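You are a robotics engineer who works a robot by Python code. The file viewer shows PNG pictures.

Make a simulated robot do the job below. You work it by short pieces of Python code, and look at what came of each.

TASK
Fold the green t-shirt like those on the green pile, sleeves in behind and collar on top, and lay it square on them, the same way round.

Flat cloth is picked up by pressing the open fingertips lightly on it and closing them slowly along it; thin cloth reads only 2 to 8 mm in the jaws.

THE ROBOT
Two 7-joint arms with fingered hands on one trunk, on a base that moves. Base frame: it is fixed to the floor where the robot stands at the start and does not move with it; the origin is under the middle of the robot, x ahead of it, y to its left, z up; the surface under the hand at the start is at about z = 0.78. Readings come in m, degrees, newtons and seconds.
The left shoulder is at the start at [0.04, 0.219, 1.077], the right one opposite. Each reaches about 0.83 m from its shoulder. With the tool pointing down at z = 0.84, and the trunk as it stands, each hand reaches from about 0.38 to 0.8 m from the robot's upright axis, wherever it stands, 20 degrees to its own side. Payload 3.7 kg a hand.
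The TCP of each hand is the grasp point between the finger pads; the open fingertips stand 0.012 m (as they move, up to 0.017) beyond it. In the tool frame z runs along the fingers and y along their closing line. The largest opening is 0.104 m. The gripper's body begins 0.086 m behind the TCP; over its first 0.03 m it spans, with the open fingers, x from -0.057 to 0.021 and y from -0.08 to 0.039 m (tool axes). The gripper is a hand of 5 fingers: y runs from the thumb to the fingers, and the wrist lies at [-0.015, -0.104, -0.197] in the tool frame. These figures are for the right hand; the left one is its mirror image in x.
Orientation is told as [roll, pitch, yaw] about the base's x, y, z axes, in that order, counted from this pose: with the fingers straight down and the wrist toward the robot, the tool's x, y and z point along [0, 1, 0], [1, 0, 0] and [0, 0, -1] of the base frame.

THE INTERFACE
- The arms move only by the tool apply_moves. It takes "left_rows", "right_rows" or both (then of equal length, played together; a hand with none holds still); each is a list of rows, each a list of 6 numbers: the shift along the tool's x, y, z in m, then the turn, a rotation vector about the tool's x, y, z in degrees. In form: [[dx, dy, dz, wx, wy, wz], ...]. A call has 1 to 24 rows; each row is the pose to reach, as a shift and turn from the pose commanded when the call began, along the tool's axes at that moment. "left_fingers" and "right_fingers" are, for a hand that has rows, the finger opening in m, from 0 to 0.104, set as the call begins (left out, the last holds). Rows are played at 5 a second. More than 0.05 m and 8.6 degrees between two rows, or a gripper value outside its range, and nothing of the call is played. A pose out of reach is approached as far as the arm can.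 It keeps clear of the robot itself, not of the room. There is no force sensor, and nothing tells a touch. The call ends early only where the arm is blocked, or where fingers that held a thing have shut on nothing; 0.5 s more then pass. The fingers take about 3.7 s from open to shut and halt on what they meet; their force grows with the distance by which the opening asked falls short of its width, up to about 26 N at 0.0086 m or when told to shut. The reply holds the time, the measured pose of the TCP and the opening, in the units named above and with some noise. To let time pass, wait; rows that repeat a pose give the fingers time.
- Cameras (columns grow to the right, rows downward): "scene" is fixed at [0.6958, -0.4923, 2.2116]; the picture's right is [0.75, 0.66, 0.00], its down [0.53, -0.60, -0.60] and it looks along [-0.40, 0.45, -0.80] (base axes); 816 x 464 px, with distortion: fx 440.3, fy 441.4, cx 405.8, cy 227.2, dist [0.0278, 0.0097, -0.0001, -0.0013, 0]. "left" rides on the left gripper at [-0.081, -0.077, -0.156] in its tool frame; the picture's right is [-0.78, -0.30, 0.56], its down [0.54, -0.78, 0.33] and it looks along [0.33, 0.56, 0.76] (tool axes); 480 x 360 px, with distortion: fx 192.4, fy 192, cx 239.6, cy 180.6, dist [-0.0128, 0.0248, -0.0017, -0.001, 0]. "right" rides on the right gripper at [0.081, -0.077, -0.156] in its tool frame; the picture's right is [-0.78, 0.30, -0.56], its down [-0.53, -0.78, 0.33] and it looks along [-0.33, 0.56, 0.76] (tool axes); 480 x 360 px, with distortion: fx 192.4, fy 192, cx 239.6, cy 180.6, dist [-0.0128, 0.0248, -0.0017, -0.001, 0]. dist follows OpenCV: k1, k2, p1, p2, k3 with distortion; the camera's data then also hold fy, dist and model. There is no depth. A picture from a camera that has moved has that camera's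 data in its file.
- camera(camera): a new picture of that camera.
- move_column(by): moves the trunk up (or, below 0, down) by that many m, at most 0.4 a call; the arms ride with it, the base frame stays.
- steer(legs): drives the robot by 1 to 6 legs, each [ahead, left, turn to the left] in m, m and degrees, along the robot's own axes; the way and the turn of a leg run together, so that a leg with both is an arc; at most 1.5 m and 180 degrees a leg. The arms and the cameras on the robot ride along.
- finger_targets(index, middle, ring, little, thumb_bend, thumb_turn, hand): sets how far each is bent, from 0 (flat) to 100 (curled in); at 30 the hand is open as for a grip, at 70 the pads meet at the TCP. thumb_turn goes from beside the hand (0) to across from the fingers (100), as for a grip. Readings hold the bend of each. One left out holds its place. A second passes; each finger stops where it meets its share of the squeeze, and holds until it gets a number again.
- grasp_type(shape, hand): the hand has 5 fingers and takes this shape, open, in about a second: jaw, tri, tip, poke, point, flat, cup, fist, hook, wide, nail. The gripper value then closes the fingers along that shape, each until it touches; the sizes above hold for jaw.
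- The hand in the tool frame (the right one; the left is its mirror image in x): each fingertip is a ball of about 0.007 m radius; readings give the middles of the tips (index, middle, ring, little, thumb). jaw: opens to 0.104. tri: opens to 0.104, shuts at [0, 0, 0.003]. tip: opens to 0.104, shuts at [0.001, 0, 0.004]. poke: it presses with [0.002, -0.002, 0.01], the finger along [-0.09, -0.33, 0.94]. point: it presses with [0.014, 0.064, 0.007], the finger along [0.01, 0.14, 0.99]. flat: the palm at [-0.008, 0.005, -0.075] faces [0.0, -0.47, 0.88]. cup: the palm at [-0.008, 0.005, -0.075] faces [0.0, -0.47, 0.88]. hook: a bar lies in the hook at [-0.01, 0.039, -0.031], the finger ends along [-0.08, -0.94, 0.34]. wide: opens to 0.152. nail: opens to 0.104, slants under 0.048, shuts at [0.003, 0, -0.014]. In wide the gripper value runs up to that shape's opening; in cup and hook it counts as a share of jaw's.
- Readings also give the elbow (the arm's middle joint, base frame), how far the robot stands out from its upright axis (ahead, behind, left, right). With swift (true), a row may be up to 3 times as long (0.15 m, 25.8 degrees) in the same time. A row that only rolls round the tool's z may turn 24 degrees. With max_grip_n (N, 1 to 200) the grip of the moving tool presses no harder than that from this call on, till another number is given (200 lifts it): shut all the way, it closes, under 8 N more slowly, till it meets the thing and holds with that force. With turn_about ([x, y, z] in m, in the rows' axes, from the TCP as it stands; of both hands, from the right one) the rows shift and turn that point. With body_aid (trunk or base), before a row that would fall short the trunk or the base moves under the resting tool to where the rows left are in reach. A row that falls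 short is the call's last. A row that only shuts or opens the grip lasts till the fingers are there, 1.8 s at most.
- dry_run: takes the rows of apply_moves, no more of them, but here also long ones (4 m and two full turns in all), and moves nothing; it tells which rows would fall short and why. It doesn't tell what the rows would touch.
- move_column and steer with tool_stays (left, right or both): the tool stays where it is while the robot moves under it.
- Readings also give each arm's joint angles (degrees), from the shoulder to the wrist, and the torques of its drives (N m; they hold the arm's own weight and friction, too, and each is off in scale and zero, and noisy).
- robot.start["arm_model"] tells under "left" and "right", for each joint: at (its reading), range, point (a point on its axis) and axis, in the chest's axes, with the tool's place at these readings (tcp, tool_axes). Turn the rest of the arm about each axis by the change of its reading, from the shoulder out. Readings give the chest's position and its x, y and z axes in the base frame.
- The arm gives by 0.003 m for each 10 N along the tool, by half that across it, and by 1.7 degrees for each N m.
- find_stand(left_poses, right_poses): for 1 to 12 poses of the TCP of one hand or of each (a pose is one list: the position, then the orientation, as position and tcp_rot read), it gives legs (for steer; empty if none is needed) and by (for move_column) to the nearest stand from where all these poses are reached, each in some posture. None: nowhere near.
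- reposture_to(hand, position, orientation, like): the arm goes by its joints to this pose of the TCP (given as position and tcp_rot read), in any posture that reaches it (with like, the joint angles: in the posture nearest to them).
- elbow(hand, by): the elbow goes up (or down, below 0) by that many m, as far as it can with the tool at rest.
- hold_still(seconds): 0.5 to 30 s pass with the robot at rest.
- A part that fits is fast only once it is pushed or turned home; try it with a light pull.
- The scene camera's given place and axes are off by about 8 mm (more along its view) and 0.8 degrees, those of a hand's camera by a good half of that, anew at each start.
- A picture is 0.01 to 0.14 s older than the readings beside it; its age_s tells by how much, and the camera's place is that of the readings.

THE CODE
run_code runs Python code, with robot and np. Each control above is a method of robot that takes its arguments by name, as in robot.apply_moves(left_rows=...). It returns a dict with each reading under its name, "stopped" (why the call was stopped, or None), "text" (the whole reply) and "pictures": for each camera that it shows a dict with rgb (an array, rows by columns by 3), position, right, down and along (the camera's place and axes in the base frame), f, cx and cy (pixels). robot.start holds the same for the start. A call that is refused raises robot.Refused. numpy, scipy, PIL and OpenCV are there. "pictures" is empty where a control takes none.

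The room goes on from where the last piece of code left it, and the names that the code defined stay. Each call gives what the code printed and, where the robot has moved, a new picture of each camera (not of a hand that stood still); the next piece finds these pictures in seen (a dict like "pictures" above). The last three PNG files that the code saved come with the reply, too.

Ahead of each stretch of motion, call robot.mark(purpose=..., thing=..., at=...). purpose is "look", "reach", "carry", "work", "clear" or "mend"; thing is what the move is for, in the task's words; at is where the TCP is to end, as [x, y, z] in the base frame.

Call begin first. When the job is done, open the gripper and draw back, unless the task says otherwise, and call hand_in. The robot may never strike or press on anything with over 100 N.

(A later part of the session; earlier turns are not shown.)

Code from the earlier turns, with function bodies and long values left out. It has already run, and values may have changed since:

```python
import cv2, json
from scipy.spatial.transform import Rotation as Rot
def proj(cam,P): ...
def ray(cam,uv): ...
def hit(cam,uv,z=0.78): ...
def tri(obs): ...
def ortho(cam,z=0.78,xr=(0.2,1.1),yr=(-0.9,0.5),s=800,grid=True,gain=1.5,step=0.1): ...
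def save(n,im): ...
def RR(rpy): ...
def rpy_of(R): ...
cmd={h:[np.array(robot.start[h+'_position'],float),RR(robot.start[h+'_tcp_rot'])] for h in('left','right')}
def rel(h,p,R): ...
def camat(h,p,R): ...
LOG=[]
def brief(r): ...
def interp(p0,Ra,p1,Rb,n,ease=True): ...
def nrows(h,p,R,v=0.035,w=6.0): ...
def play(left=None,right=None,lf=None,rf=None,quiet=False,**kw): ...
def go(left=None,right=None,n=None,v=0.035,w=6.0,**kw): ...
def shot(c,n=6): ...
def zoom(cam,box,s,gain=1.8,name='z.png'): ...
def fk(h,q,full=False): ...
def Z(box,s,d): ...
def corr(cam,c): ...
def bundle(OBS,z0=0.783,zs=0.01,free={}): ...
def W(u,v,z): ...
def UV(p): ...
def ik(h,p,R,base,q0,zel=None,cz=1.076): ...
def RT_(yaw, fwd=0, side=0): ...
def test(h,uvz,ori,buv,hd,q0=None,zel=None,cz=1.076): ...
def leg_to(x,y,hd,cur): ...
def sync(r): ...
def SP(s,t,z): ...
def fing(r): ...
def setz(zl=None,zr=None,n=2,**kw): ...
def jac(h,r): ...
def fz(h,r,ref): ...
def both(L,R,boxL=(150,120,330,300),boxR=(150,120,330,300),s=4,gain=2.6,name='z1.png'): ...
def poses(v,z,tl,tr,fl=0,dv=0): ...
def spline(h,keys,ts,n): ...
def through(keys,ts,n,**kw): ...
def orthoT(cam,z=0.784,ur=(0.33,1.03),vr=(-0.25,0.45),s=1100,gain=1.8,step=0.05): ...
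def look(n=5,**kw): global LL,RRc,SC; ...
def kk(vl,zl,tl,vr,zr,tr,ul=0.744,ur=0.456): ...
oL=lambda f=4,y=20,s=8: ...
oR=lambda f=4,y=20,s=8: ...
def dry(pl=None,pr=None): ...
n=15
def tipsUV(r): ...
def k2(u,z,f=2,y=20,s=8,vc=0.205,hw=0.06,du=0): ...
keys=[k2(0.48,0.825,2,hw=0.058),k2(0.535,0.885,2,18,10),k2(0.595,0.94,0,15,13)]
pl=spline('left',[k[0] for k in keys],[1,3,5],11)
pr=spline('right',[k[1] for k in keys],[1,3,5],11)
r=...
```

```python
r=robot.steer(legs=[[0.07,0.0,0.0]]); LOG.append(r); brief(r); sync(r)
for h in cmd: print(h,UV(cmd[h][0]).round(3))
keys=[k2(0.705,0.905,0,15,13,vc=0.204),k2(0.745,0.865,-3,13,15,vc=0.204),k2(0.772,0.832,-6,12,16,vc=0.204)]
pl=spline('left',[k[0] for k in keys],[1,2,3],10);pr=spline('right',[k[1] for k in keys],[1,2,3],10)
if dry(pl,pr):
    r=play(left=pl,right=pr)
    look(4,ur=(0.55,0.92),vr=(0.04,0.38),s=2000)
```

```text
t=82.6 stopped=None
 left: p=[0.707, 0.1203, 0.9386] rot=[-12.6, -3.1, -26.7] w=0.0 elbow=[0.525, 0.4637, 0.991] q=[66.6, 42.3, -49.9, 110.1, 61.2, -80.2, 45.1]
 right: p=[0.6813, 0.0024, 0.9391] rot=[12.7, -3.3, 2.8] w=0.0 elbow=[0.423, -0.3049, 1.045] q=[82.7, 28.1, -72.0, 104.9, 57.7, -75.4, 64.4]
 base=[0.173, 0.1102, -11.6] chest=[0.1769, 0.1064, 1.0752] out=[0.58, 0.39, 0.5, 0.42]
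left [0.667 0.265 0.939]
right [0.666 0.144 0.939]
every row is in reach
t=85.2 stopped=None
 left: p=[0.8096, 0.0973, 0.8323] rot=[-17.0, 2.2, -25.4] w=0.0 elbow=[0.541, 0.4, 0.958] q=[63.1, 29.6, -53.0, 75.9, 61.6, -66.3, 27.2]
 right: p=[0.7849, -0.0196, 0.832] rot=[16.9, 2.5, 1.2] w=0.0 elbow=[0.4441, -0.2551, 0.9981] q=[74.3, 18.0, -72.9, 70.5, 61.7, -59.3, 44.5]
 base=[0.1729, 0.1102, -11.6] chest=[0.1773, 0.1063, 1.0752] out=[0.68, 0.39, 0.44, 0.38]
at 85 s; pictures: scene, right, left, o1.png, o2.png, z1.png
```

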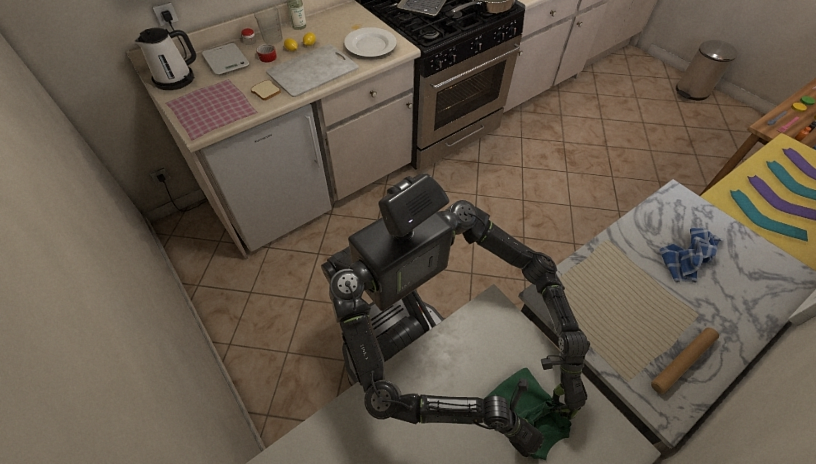

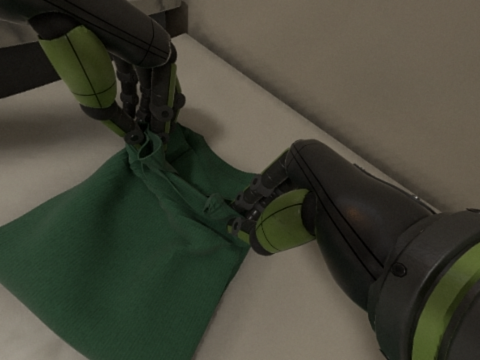

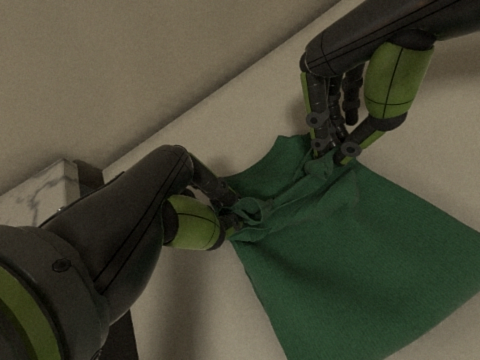

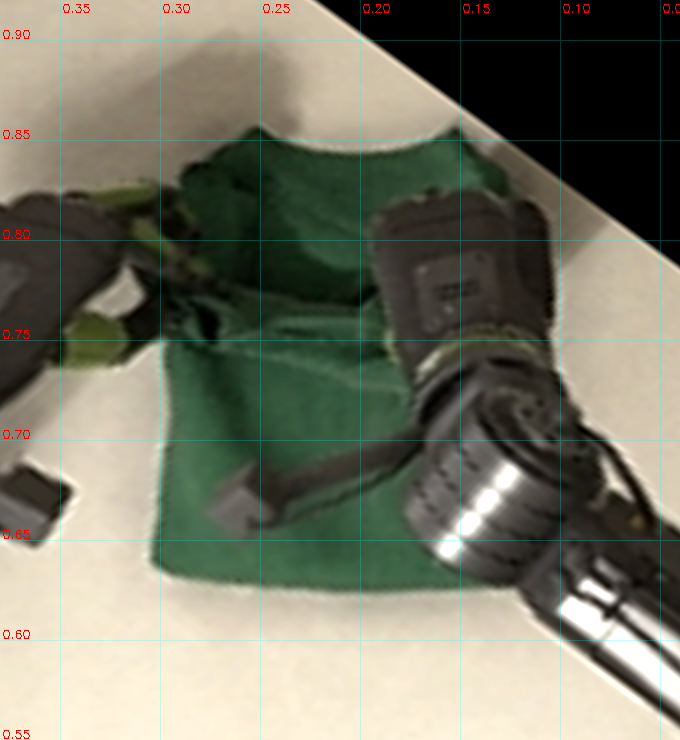

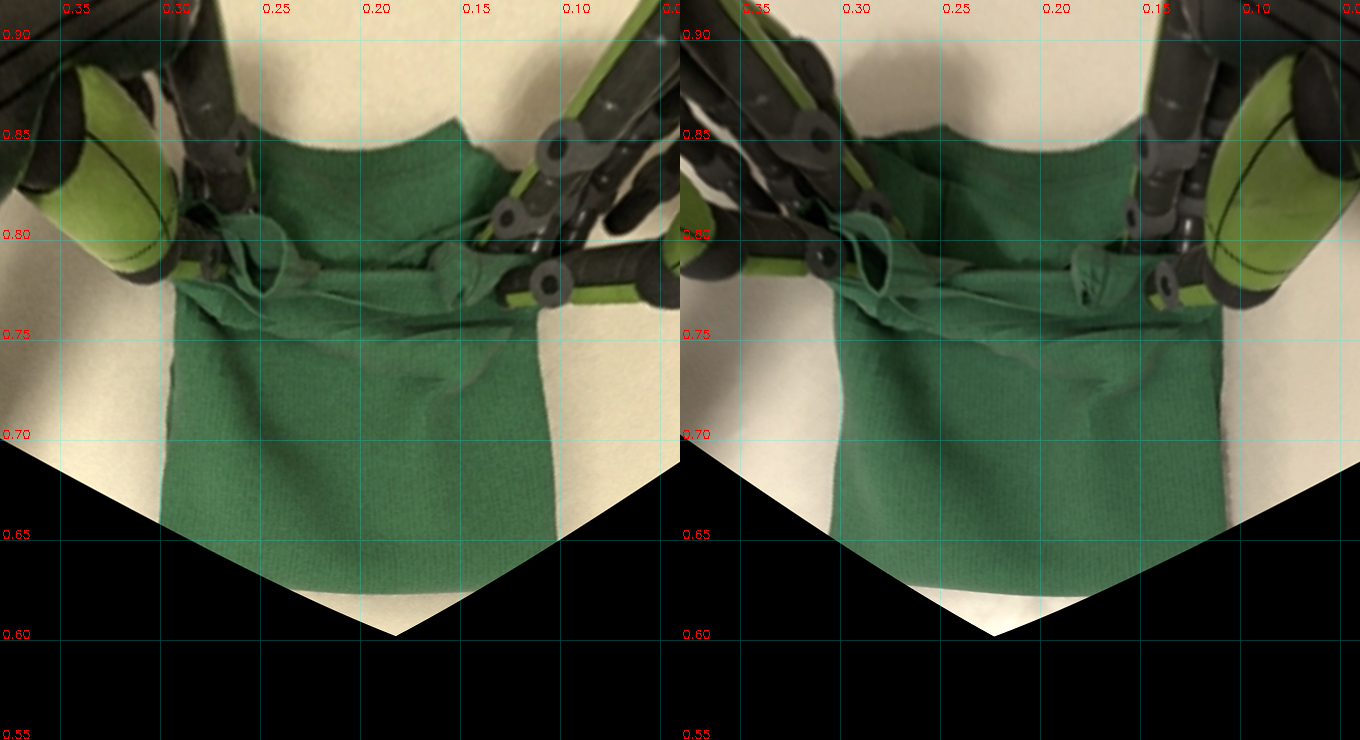

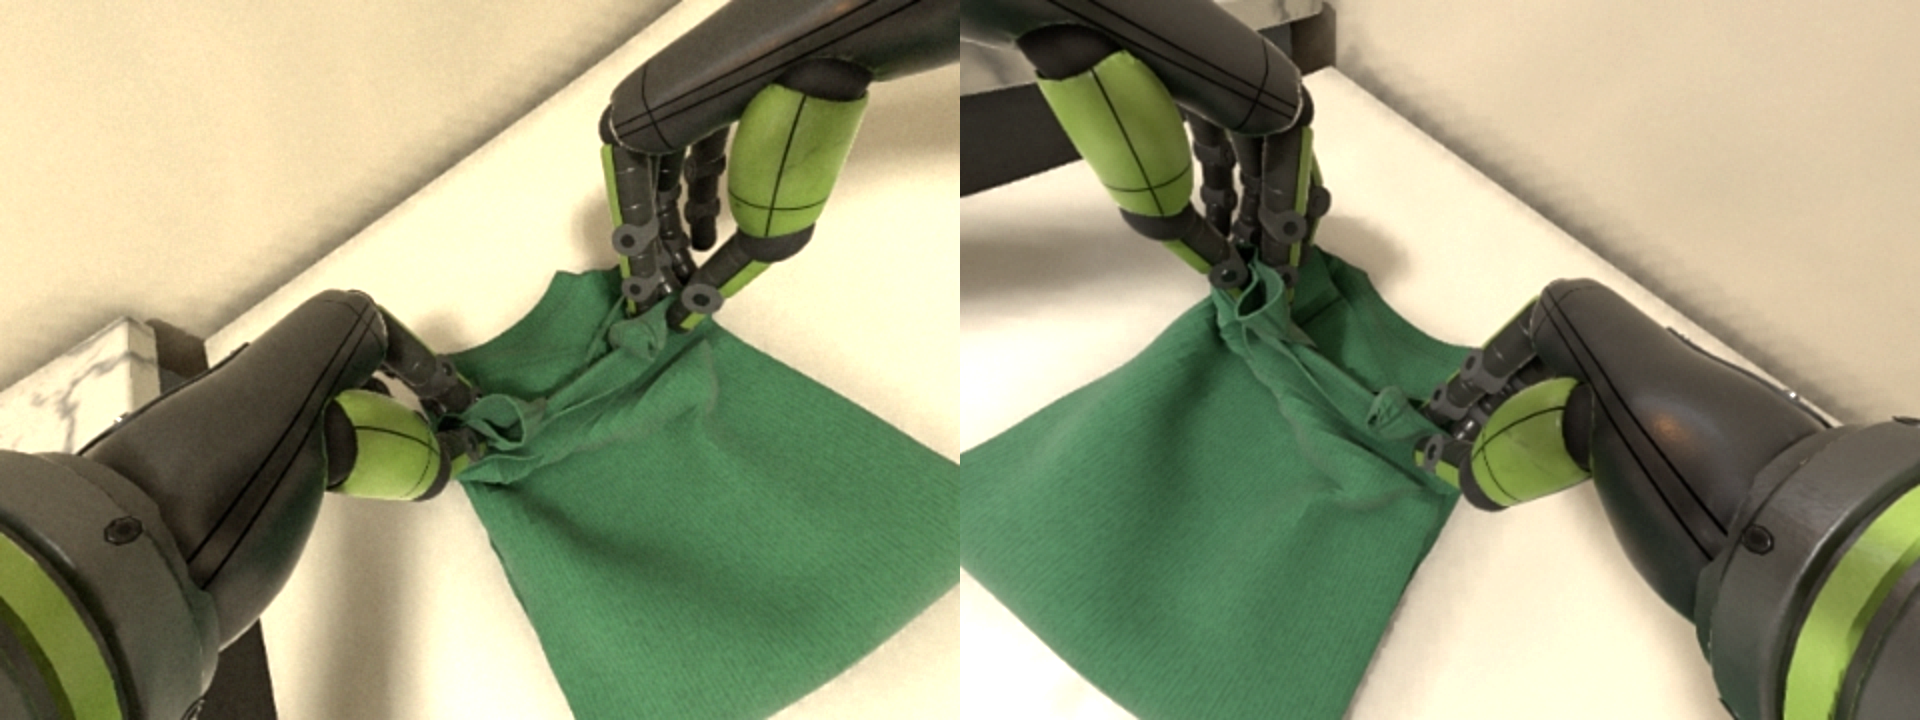

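```python
k1=[k2(0.788,0.819,-8,12,16,vc=0.204)]
ks=[k2(0.792,0.817,-6,12,16,vc=0.204),k2(0.812,0.815,0,12,15,vc=0.204),k2(0.85,0.814,8,11,15,vc=0.204),k2(0.872,0.824,14,10,15,vc=0.204),k2(0.855,0.875,10,10,15,vc=0.204)]
if dry([k[0] for k in k1+ks],[k[1] for k in k1+ks]):
    r=through(k1,[1],3,quiet=True)
    robot.mark(purpose='clear',thing='the green t-shirt',at=W(0.855,0.264,0.875).round(3).tolist())
    r=through(ks,[3.5,6.5,10,12.5,16],16,lf=0.045,rf=0.045)
    look(5,ur=(0.55,0.92),vr=(0.04,0.38),s=2000)
```

```text
every row is in reach
t=89.8 stopped=None
 left: p=[0.8907, 0.0803, 0.8753] rot=[-13.4, -12.3, -19.1] w=0.0455 elbow=[0.554, 0.369, 0.975] q=[67.7, 24.2, -53.5, 66.6, 49.5, -54.6, 29.6]
 right: p=[0.8657, -0.037, 0.8755] rot=[13.4, -12.4, -4.8] w=0.0451 elbow=[0.4599, -0.2281, 1.018] q=[78.2, 12.5, -74.1, 59.7, 48.5, -49.5, 49.2]
 base=[0.173, 0.1102, -11.6] chest=[0.1778, 0.1061, 1.0761] out=[0.77, 0.39, 0.41, 0.35]
at 90 s; pictures: scene, right, left, o1.png, o2.png, z1.png
```

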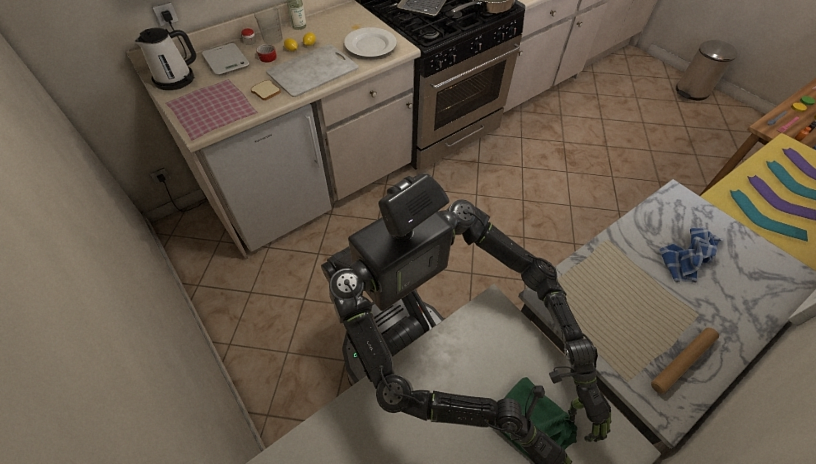

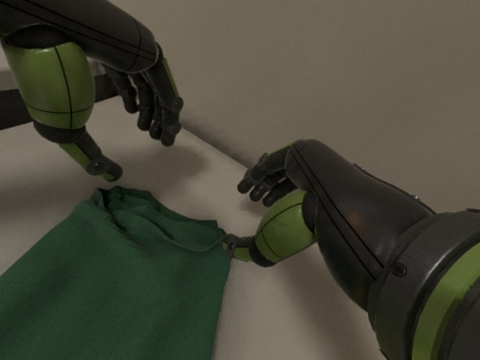

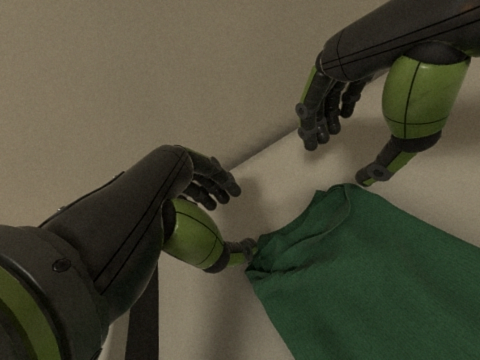

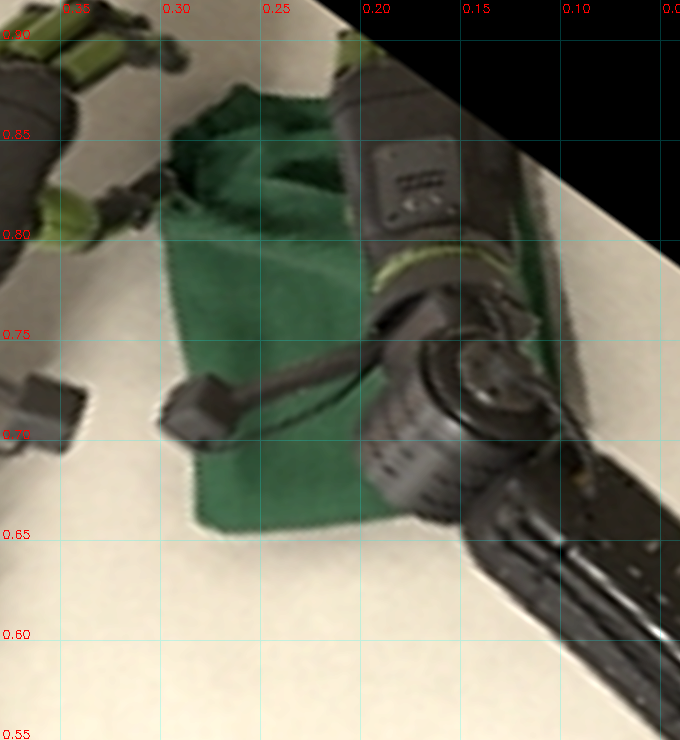

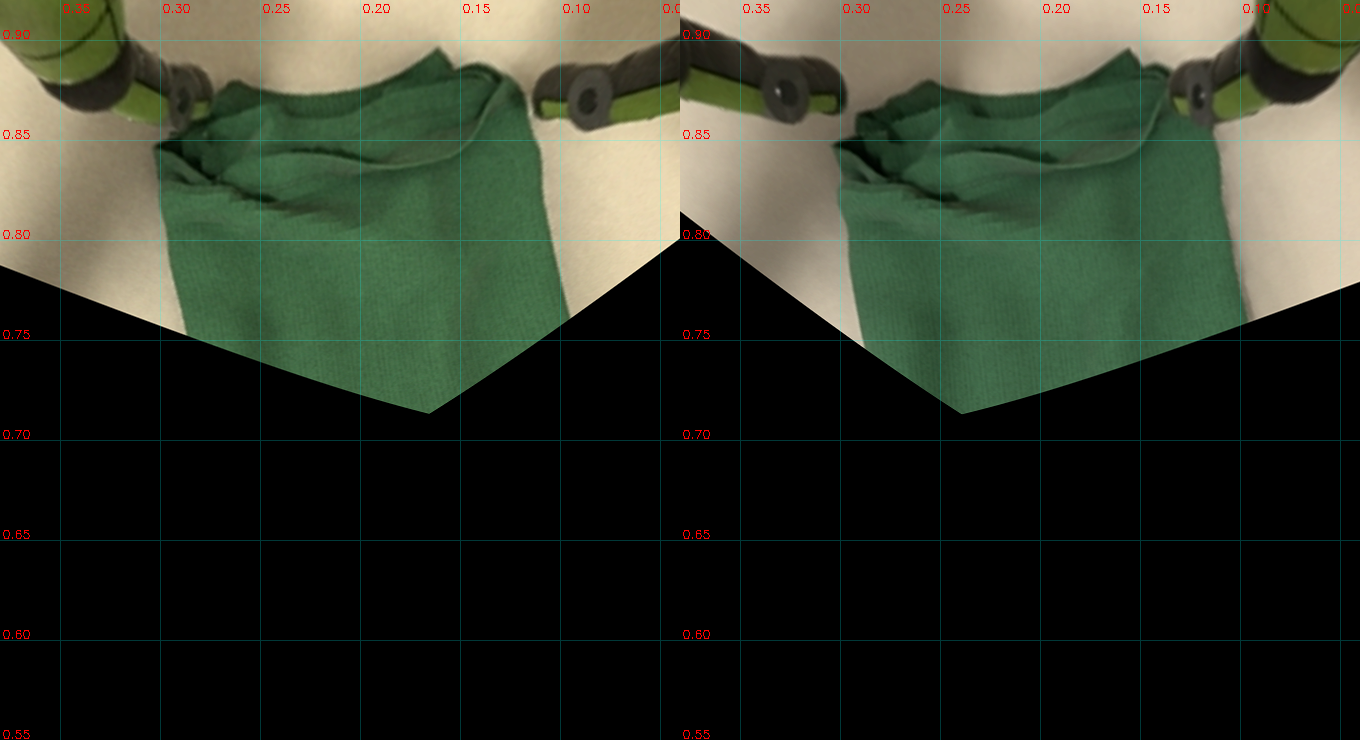

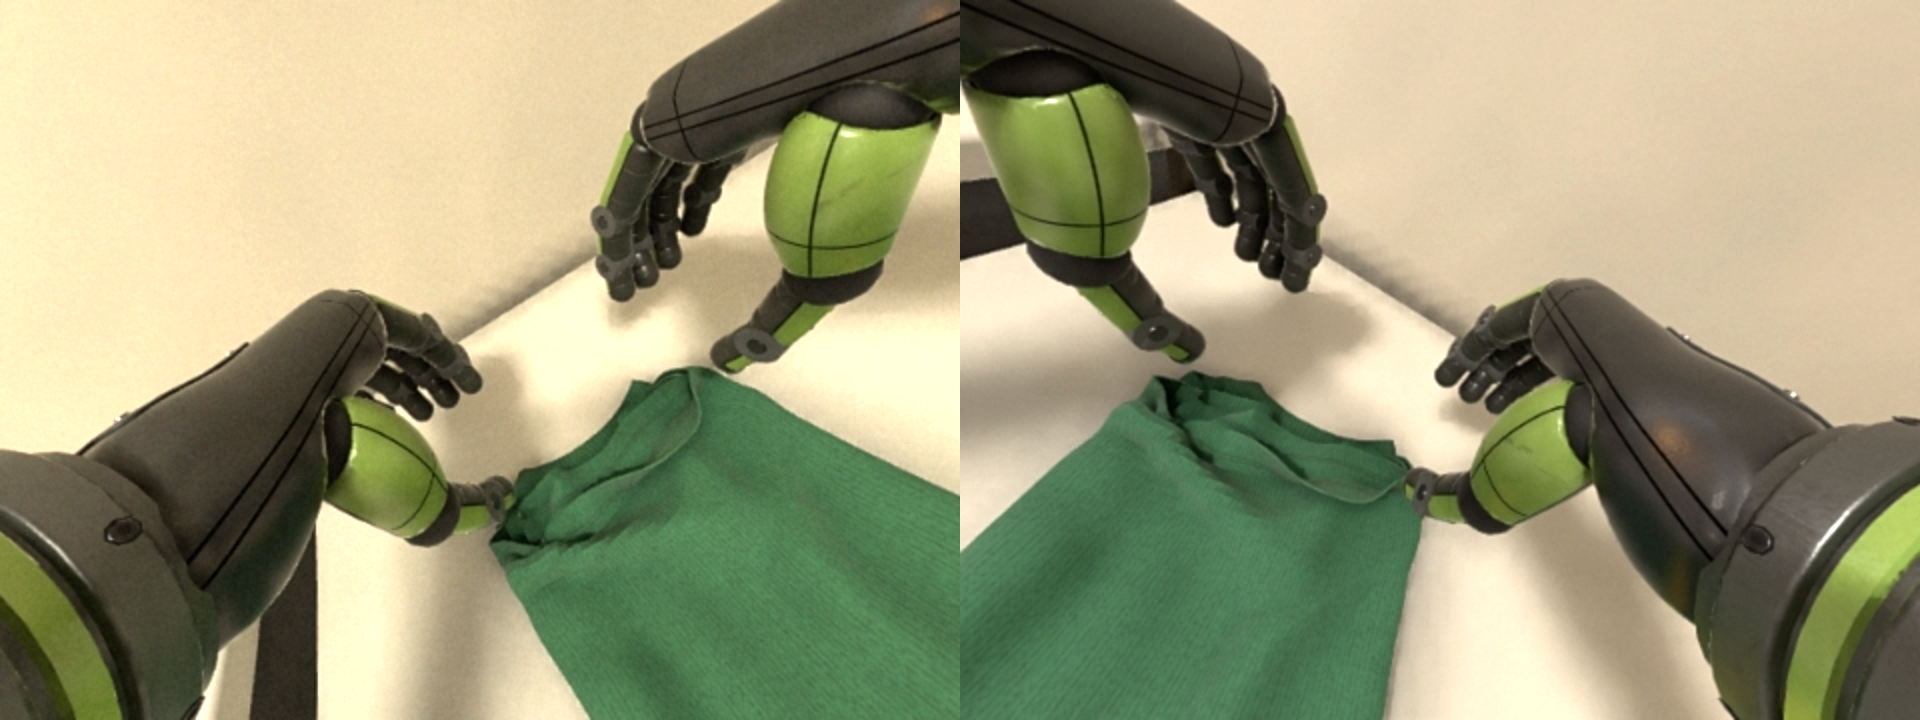

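```python
look(14,ur=(0.55,0.92),vr=(0.04,0.38),s=2000)
zoom(LL,(235,170,385,300),9,3.2,'z1.png'); zoom(RRc,(70,170,245,290),8,3.2,'z2.png')
kw=dict(ur=(0.76,0.92),vr=(0.08,0.33),s=3600,gain=2.8,step=0.02)
save('o2.png',np.vstack([np.hstack([orthoT(LL,z,**kw),orthoT(RRc,z,**kw)]) for z in(0.786,0.805)]))
```

```text
at 90 s; pictures: z1.png, z2.png, o2.png
```

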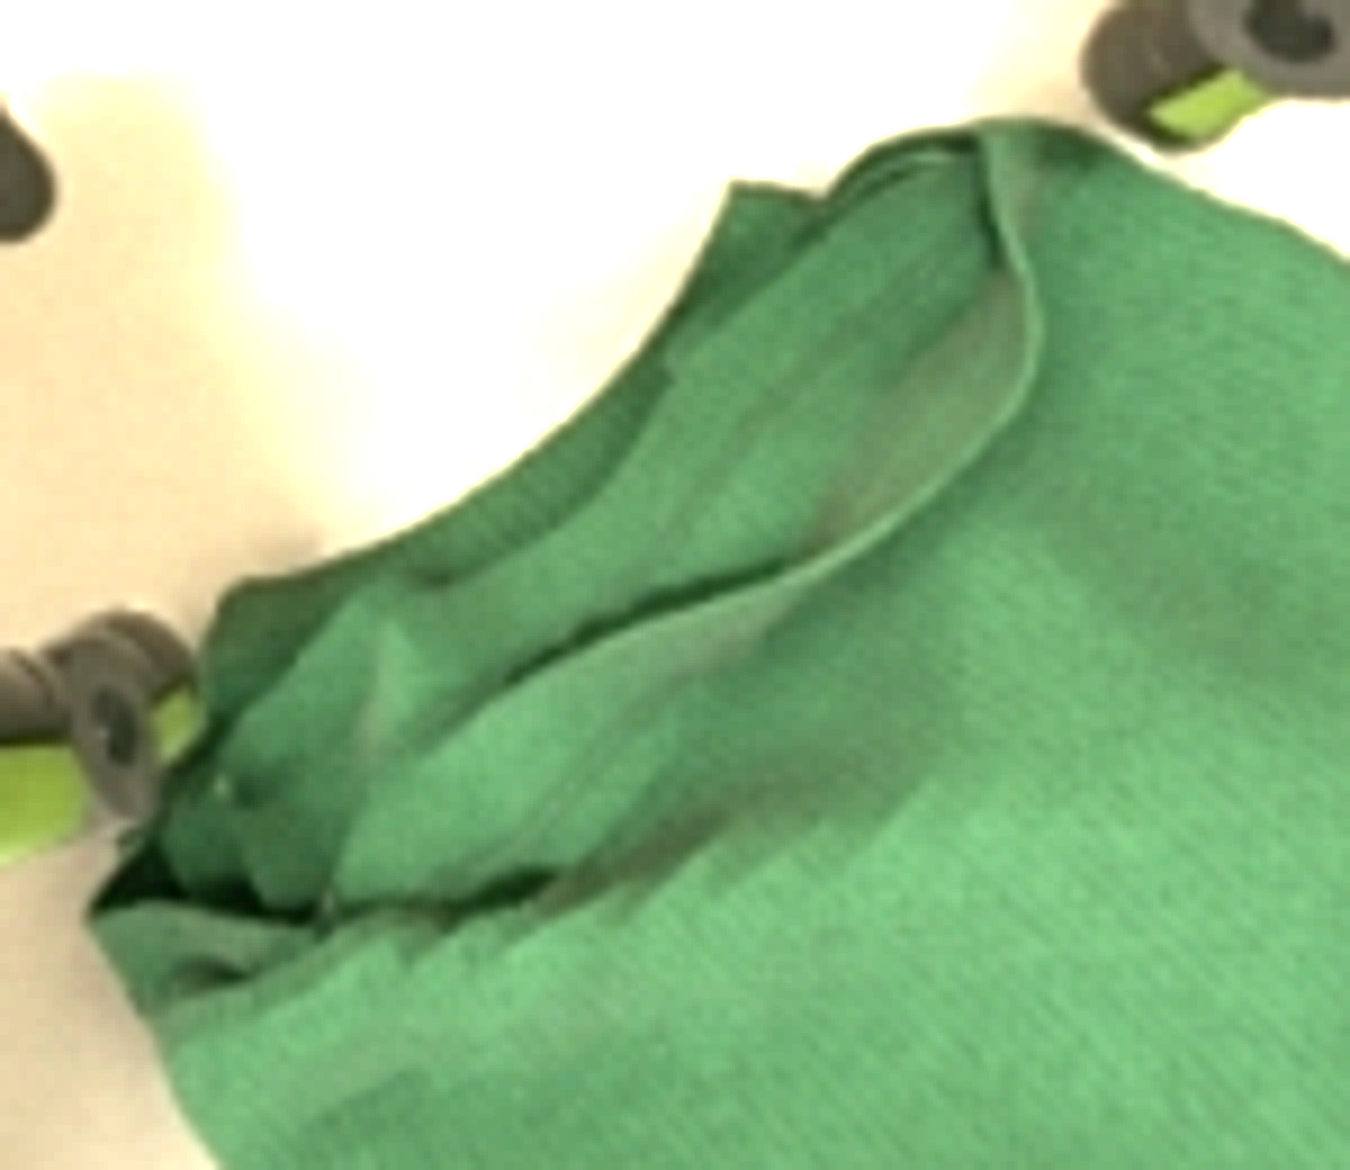

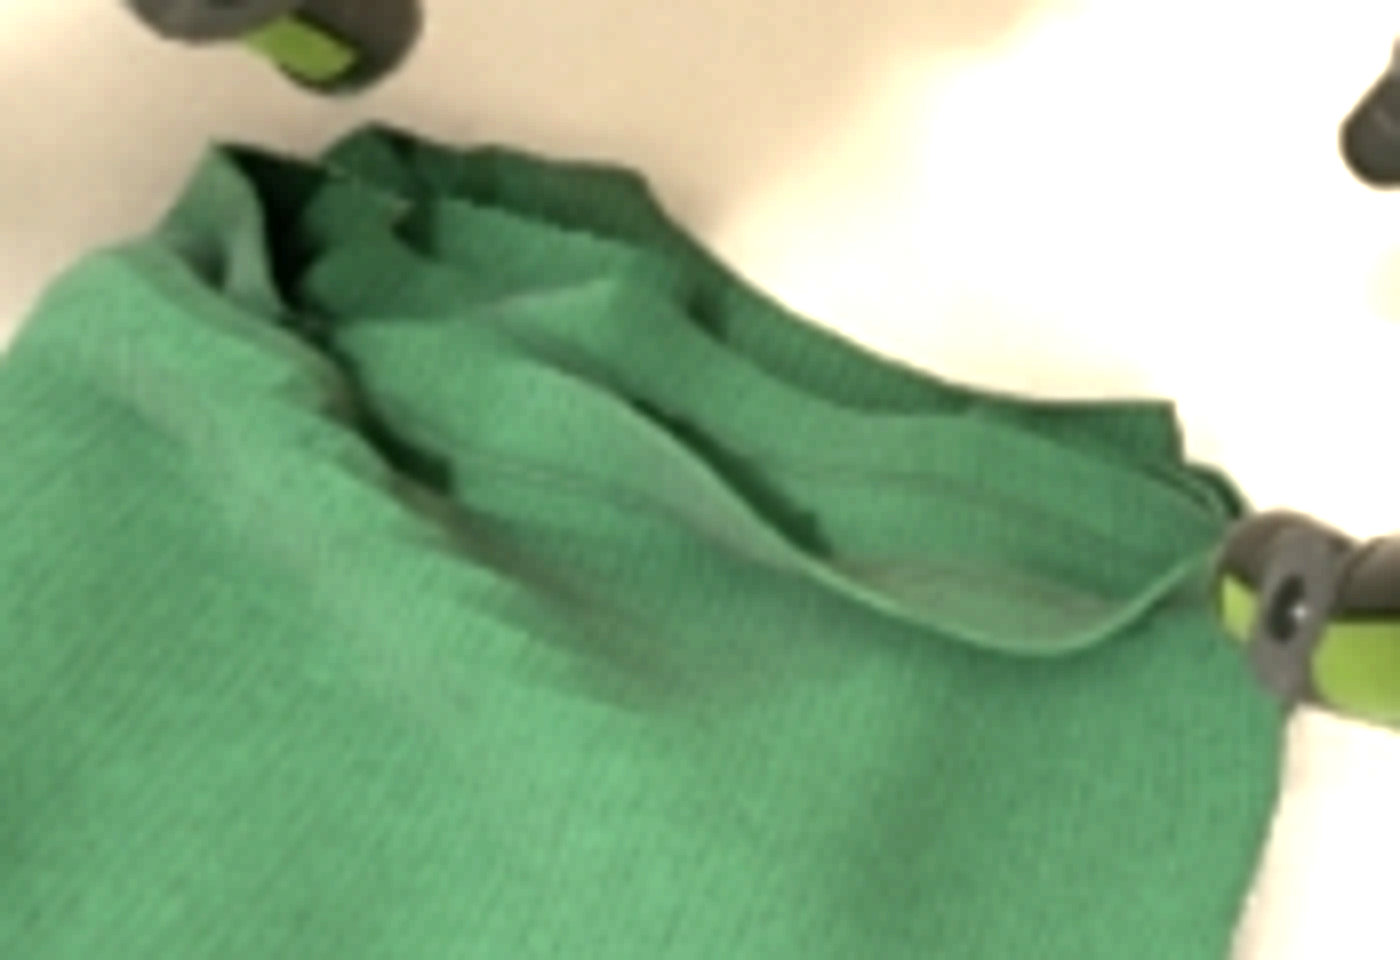

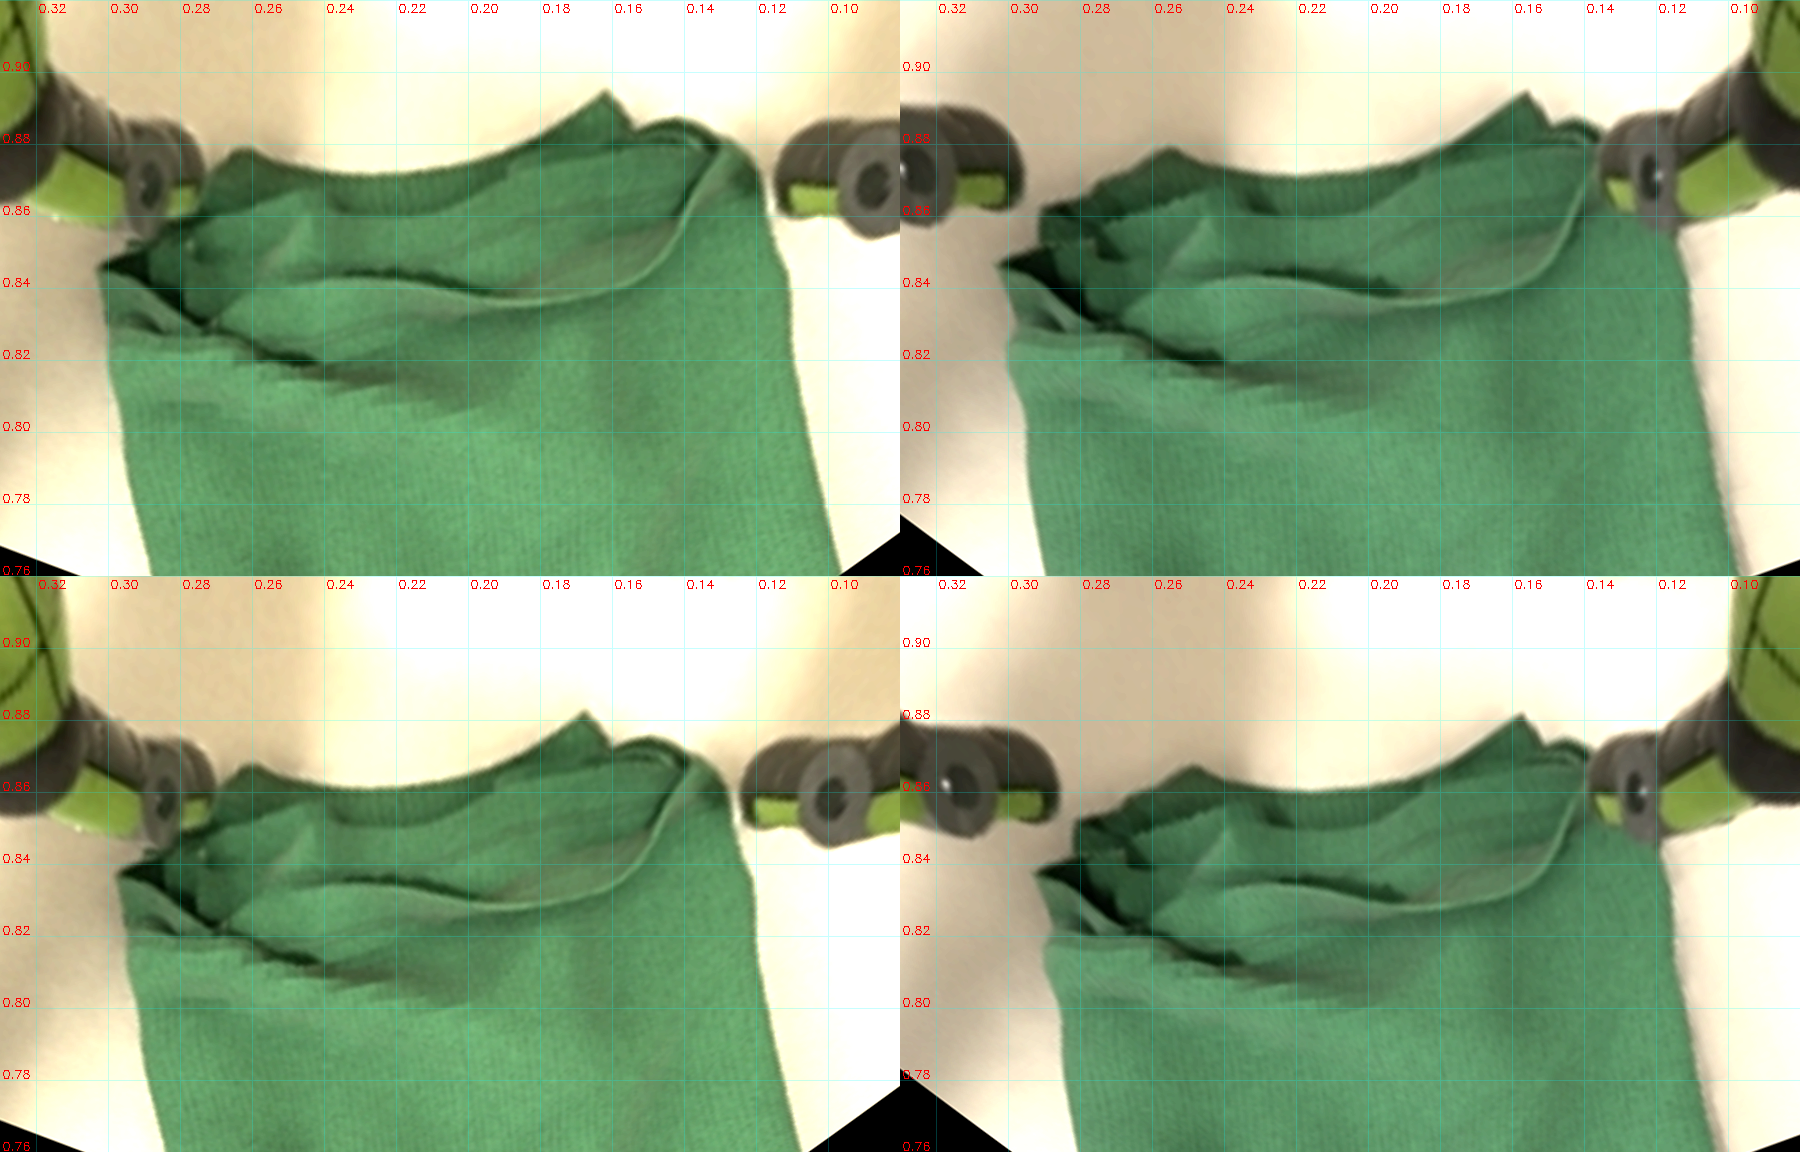

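```python
PA=7.5; pa=np.radians(PA); PO=np.array([0.885,0.211])
def PK(a,b,z): return W(PO[0]+a*np.cos(pa)-b*np.sin(pa),PO[1]+a*np.sin(pa)+b*np.cos(pa),z)
def RZ(d): return Rot.from_euler('z',d,degrees=True).as_matrix()
def pk(z,aL=-0.051,aR=-0.050,f=-3,y=8,s=13): return ((PK(aL,0.060,z),RZ(PA)@oL(f,y,s)),(PK(aR,-0.058,z),RZ(PA)@oR(f,y,s)))
ks=[pk(0.835),pk(0.792)]
ok=dry([k[0] for k in ks],[k[1] for k in ks])
if ok:
    robot.mark(purpose='reach',thing='the folded green t-shirt, at its collar end',at=pk(0.792)[0][0].round(3).tolist())
    r=go(left=ks[0][0],right=ks[0][1],n=6,lf=0.056,rf=0.056); tipsUV(r)
    look(6,ur=(0.55,0.92),vr=(0.04,0.38),s=2000)
    ims=[]
    for cam in(LL,RRc):
        im=orthoT(cam,0.79,**kw)
        for h in('left','right'):
            R=RR(r[h+'_tcp_rot']);T=np.array(r[h+'_position'])+np.array(r[h+'_fingertips'])@R.T
            for t in T[[0,1,2,4]]:
                u,v,_=UV(t); cv2.circle(im,(int((0.33-v)*3600),int((0.92-u)*3600)),25,(255,0,0),1)
        ims.append(im)
    save('o2.png',np.hstack(ims))
```

```text
every row is in reach
t=92.0 stopped=None
 left: p=[0.8638, 0.0862, 0.8349] rot=[-13.3, 1.2, -12.8] w=0.0549 elbow=[0.5561, 0.3541, 0.974] q=[67.8, 21.6, -54.8, 63.7, 49.9, -65.8, 36.6]
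 right: p=[0.8554, -0.0311, 0.835] rot=[13.3, 1.0, 4.0] w=0.0542 elbow=[0.475, -0.1831, 1.021] q=[78.7, 3.9, -70.2, 38.7, 68.8, -54.6, 20.8]
 base=[0.1729, 0.1102, -11.6] chest=[0.1782, 0.1061, 1.0761] out=[0.77, 0.39, 0.4, 0.3]
left [[0.8612, 0.2564, 0.832], [0.861, 0.2731, 0.8279], [0.862, 0.2897, 0.8283], [0.7919, 0.2637, 0.8326]]
right [[0.8751, 0.1634, 0.8319], [0.8788, 0.1477, 0.8283], [0.884, 0.1317, 0.8286], [0.8083, 0.1382, 0.8325]]
at 92 s; pictures: scene, right, left, o1.png, z1.png, o2.png
```

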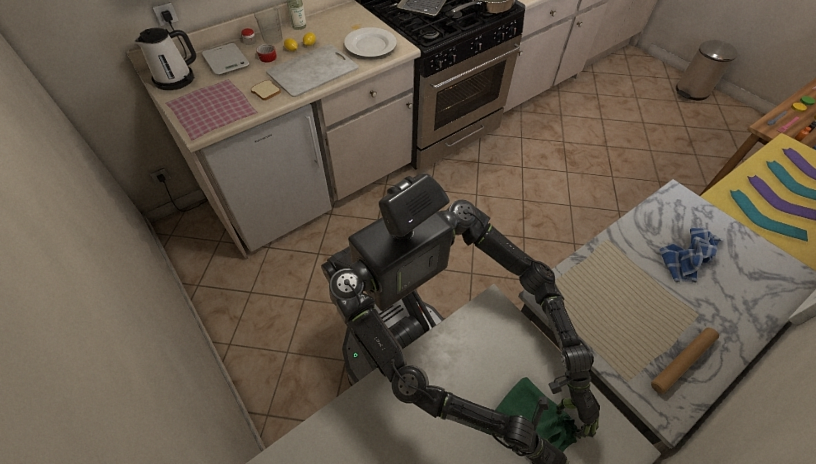

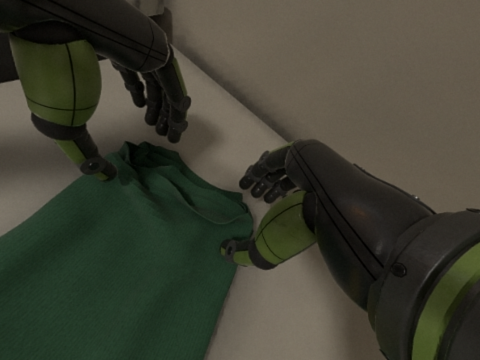

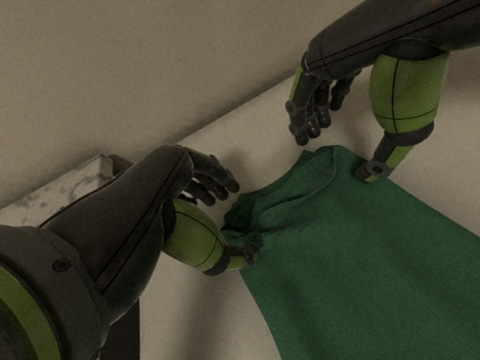

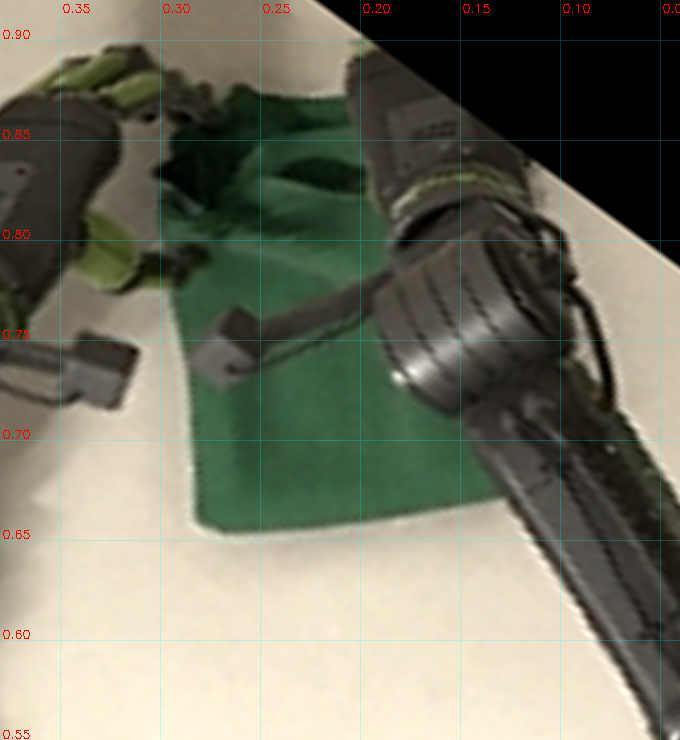

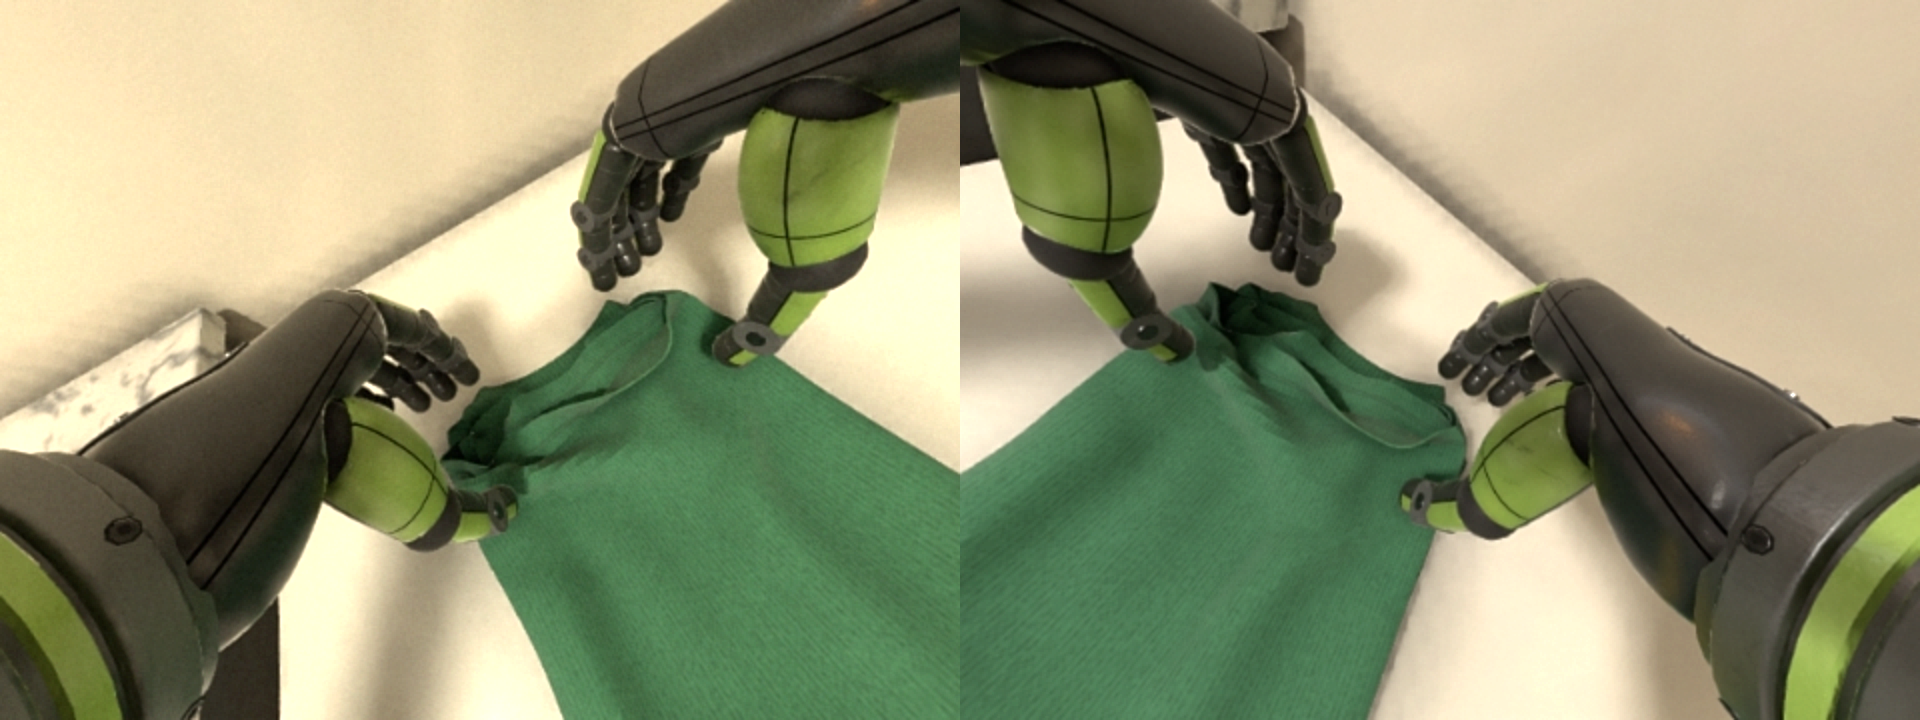

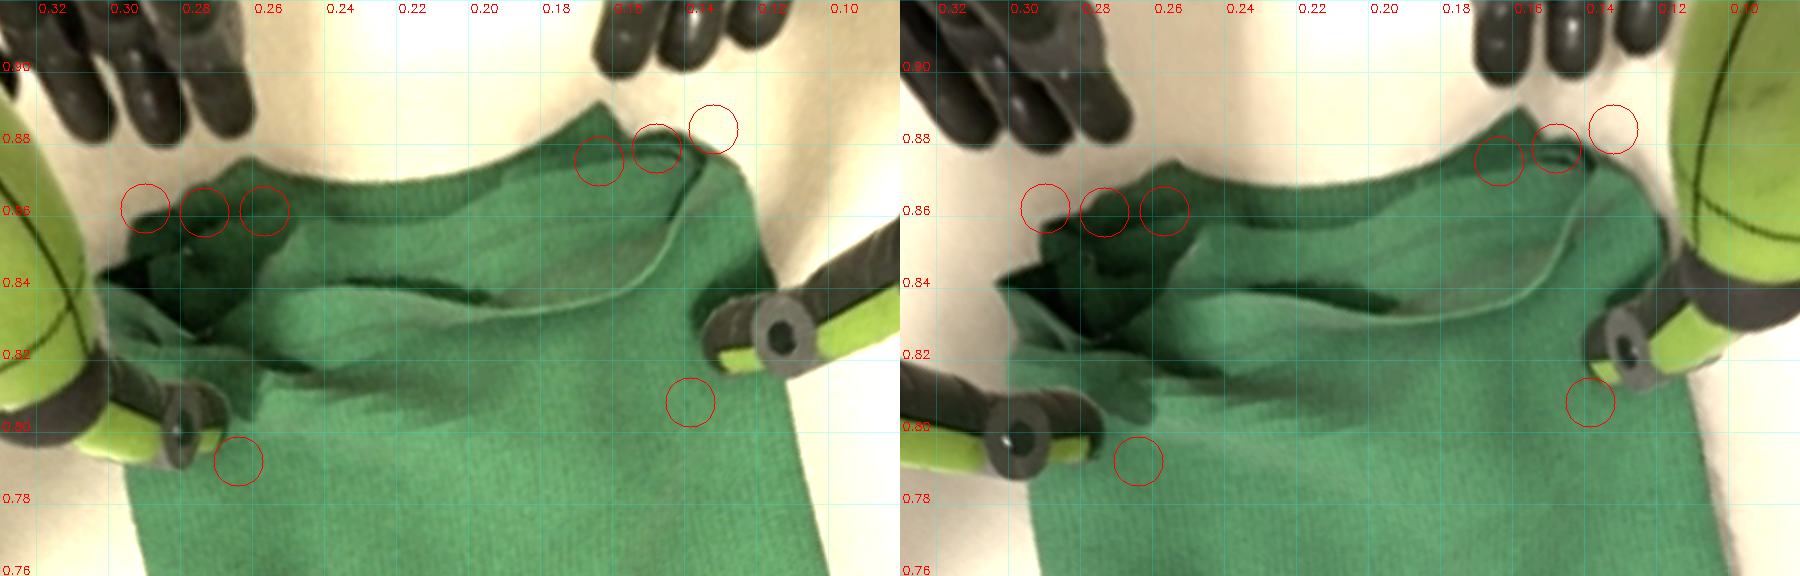

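```python
k=pk(0.7932,-0.054,-0.055)
r=go(left=k[0],right=k[1],n=5,quiet=True); tipsUV(r); fing(r)
robot.mark(purpose='work',thing='the folded green t-shirt: pinch all layers',at=k[0][0].round(3).tolist())
r=setz(0.7928,0.7928,11,lf=0.0,rf=0.0); tipsUV(r); fing(r)
look(6,ur=(0.55,0.92),vr=(0.04,0.38),s=2000); both(LL,RRc,(160,60,400,300),(80,60,320,300))
```

```text
! left off by [ 0.0006 -0.      0.0049]
  ! right off by [ 0.0005 -0.0006  0.0063]
left [[0.8585, 0.256, 0.7953], [0.8582, 0.2727, 0.7911], [0.8593, 0.2892, 0.7915], [0.7882, 0.2631, 0.7955]]
right [[0.8705, 0.1618, 0.7964], [0.8742, 0.1461, 0.7928], [0.8794, 0.1301, 0.793], [0.8041, 0.1367, 0.797]]
  left z 0.7981 cmd 0.7932 w 0.0554 tipz [0.7953 0.7911 0.7915 0.7994 0.7955] tool z [ 0.0037  0.0039 -0.0003 -0.0124  0.0034] y [ 0.0344  0.034   0.0348  0.037  -0.036 ] 
     tq [12.74, -1.0, 1.65, 2.88, 0.15, 0.13, -0.21] bend [49.0, 49.0, 49.0, 49.0, 50.0, 100.0]
  right z 0.7995 cmd 0.7932 w 0.054 tipz [0.7964 0.7928 0.793  0.8005 0.797 ] tool z [ 0.0039  0.0037 -0.0004 -0.0119  0.0033] y [ 0.0351  0.0344  0.035   0.0369 -0.0356] 
     tq [13.16, -0.52, 1.7, 2.21, 0.06, 0.08, -0.35] bend [48.0, 49.0, 49.0, 49.0, 50.0, 100.0]
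  ! left off by [-0.0003 -0.001   0.0053]
  ! right off by [0.0002 0.0011 0.0062]
left [[0.8232, 0.2559, 0.7973], [0.8237, 0.2739, 0.7908], [0.8239, 0.288, 0.7901], [0.8021, 0.2603, 0.7957]]
right [[0.8346, 0.153, 0.7974], [0.8391, 0.1363, 0.7939], [0.8453, 0.1209, 0.7922], [0.8193, 0.1439, 0.798]]
  left z 0.7981 cmd 0.7928 w 0.0 tipz [0.7973 0.7908 0.7901 0.799  0.7957] tool z [ 0.0023  0.0044  0.0018 -0.0113  0.0033] y [-0.0002  0.0001  0.0001  0.0014 -0.0214] 
     tq [12.72, 0.76, 1.62, 2.24, -0.4, 0.24, -0.16] bend [71.0, 72.0, 72.0, 72.0, 59.0, 100.0]
  right z 0.799 cmd 0.7928 w 0.0 tipz [0.7974 0.7939 0.7922 0.8001 0.798 ] tool z [ 0.003   0.0024  0.0002 -0.0115  0.0017] y [-0.0017 -0.0019 -0.0002  0.0018 -0.0189] 
     tq [14.17, 1.47, 1.65, 1.42, -0.41, 0.33, -0.32] bend [71.0, 72.0, 72.0, 72.0, 59.0, 100.0]
at 100 s; pictures: scene, right, left, o1.png, o2.png, z1.png
```

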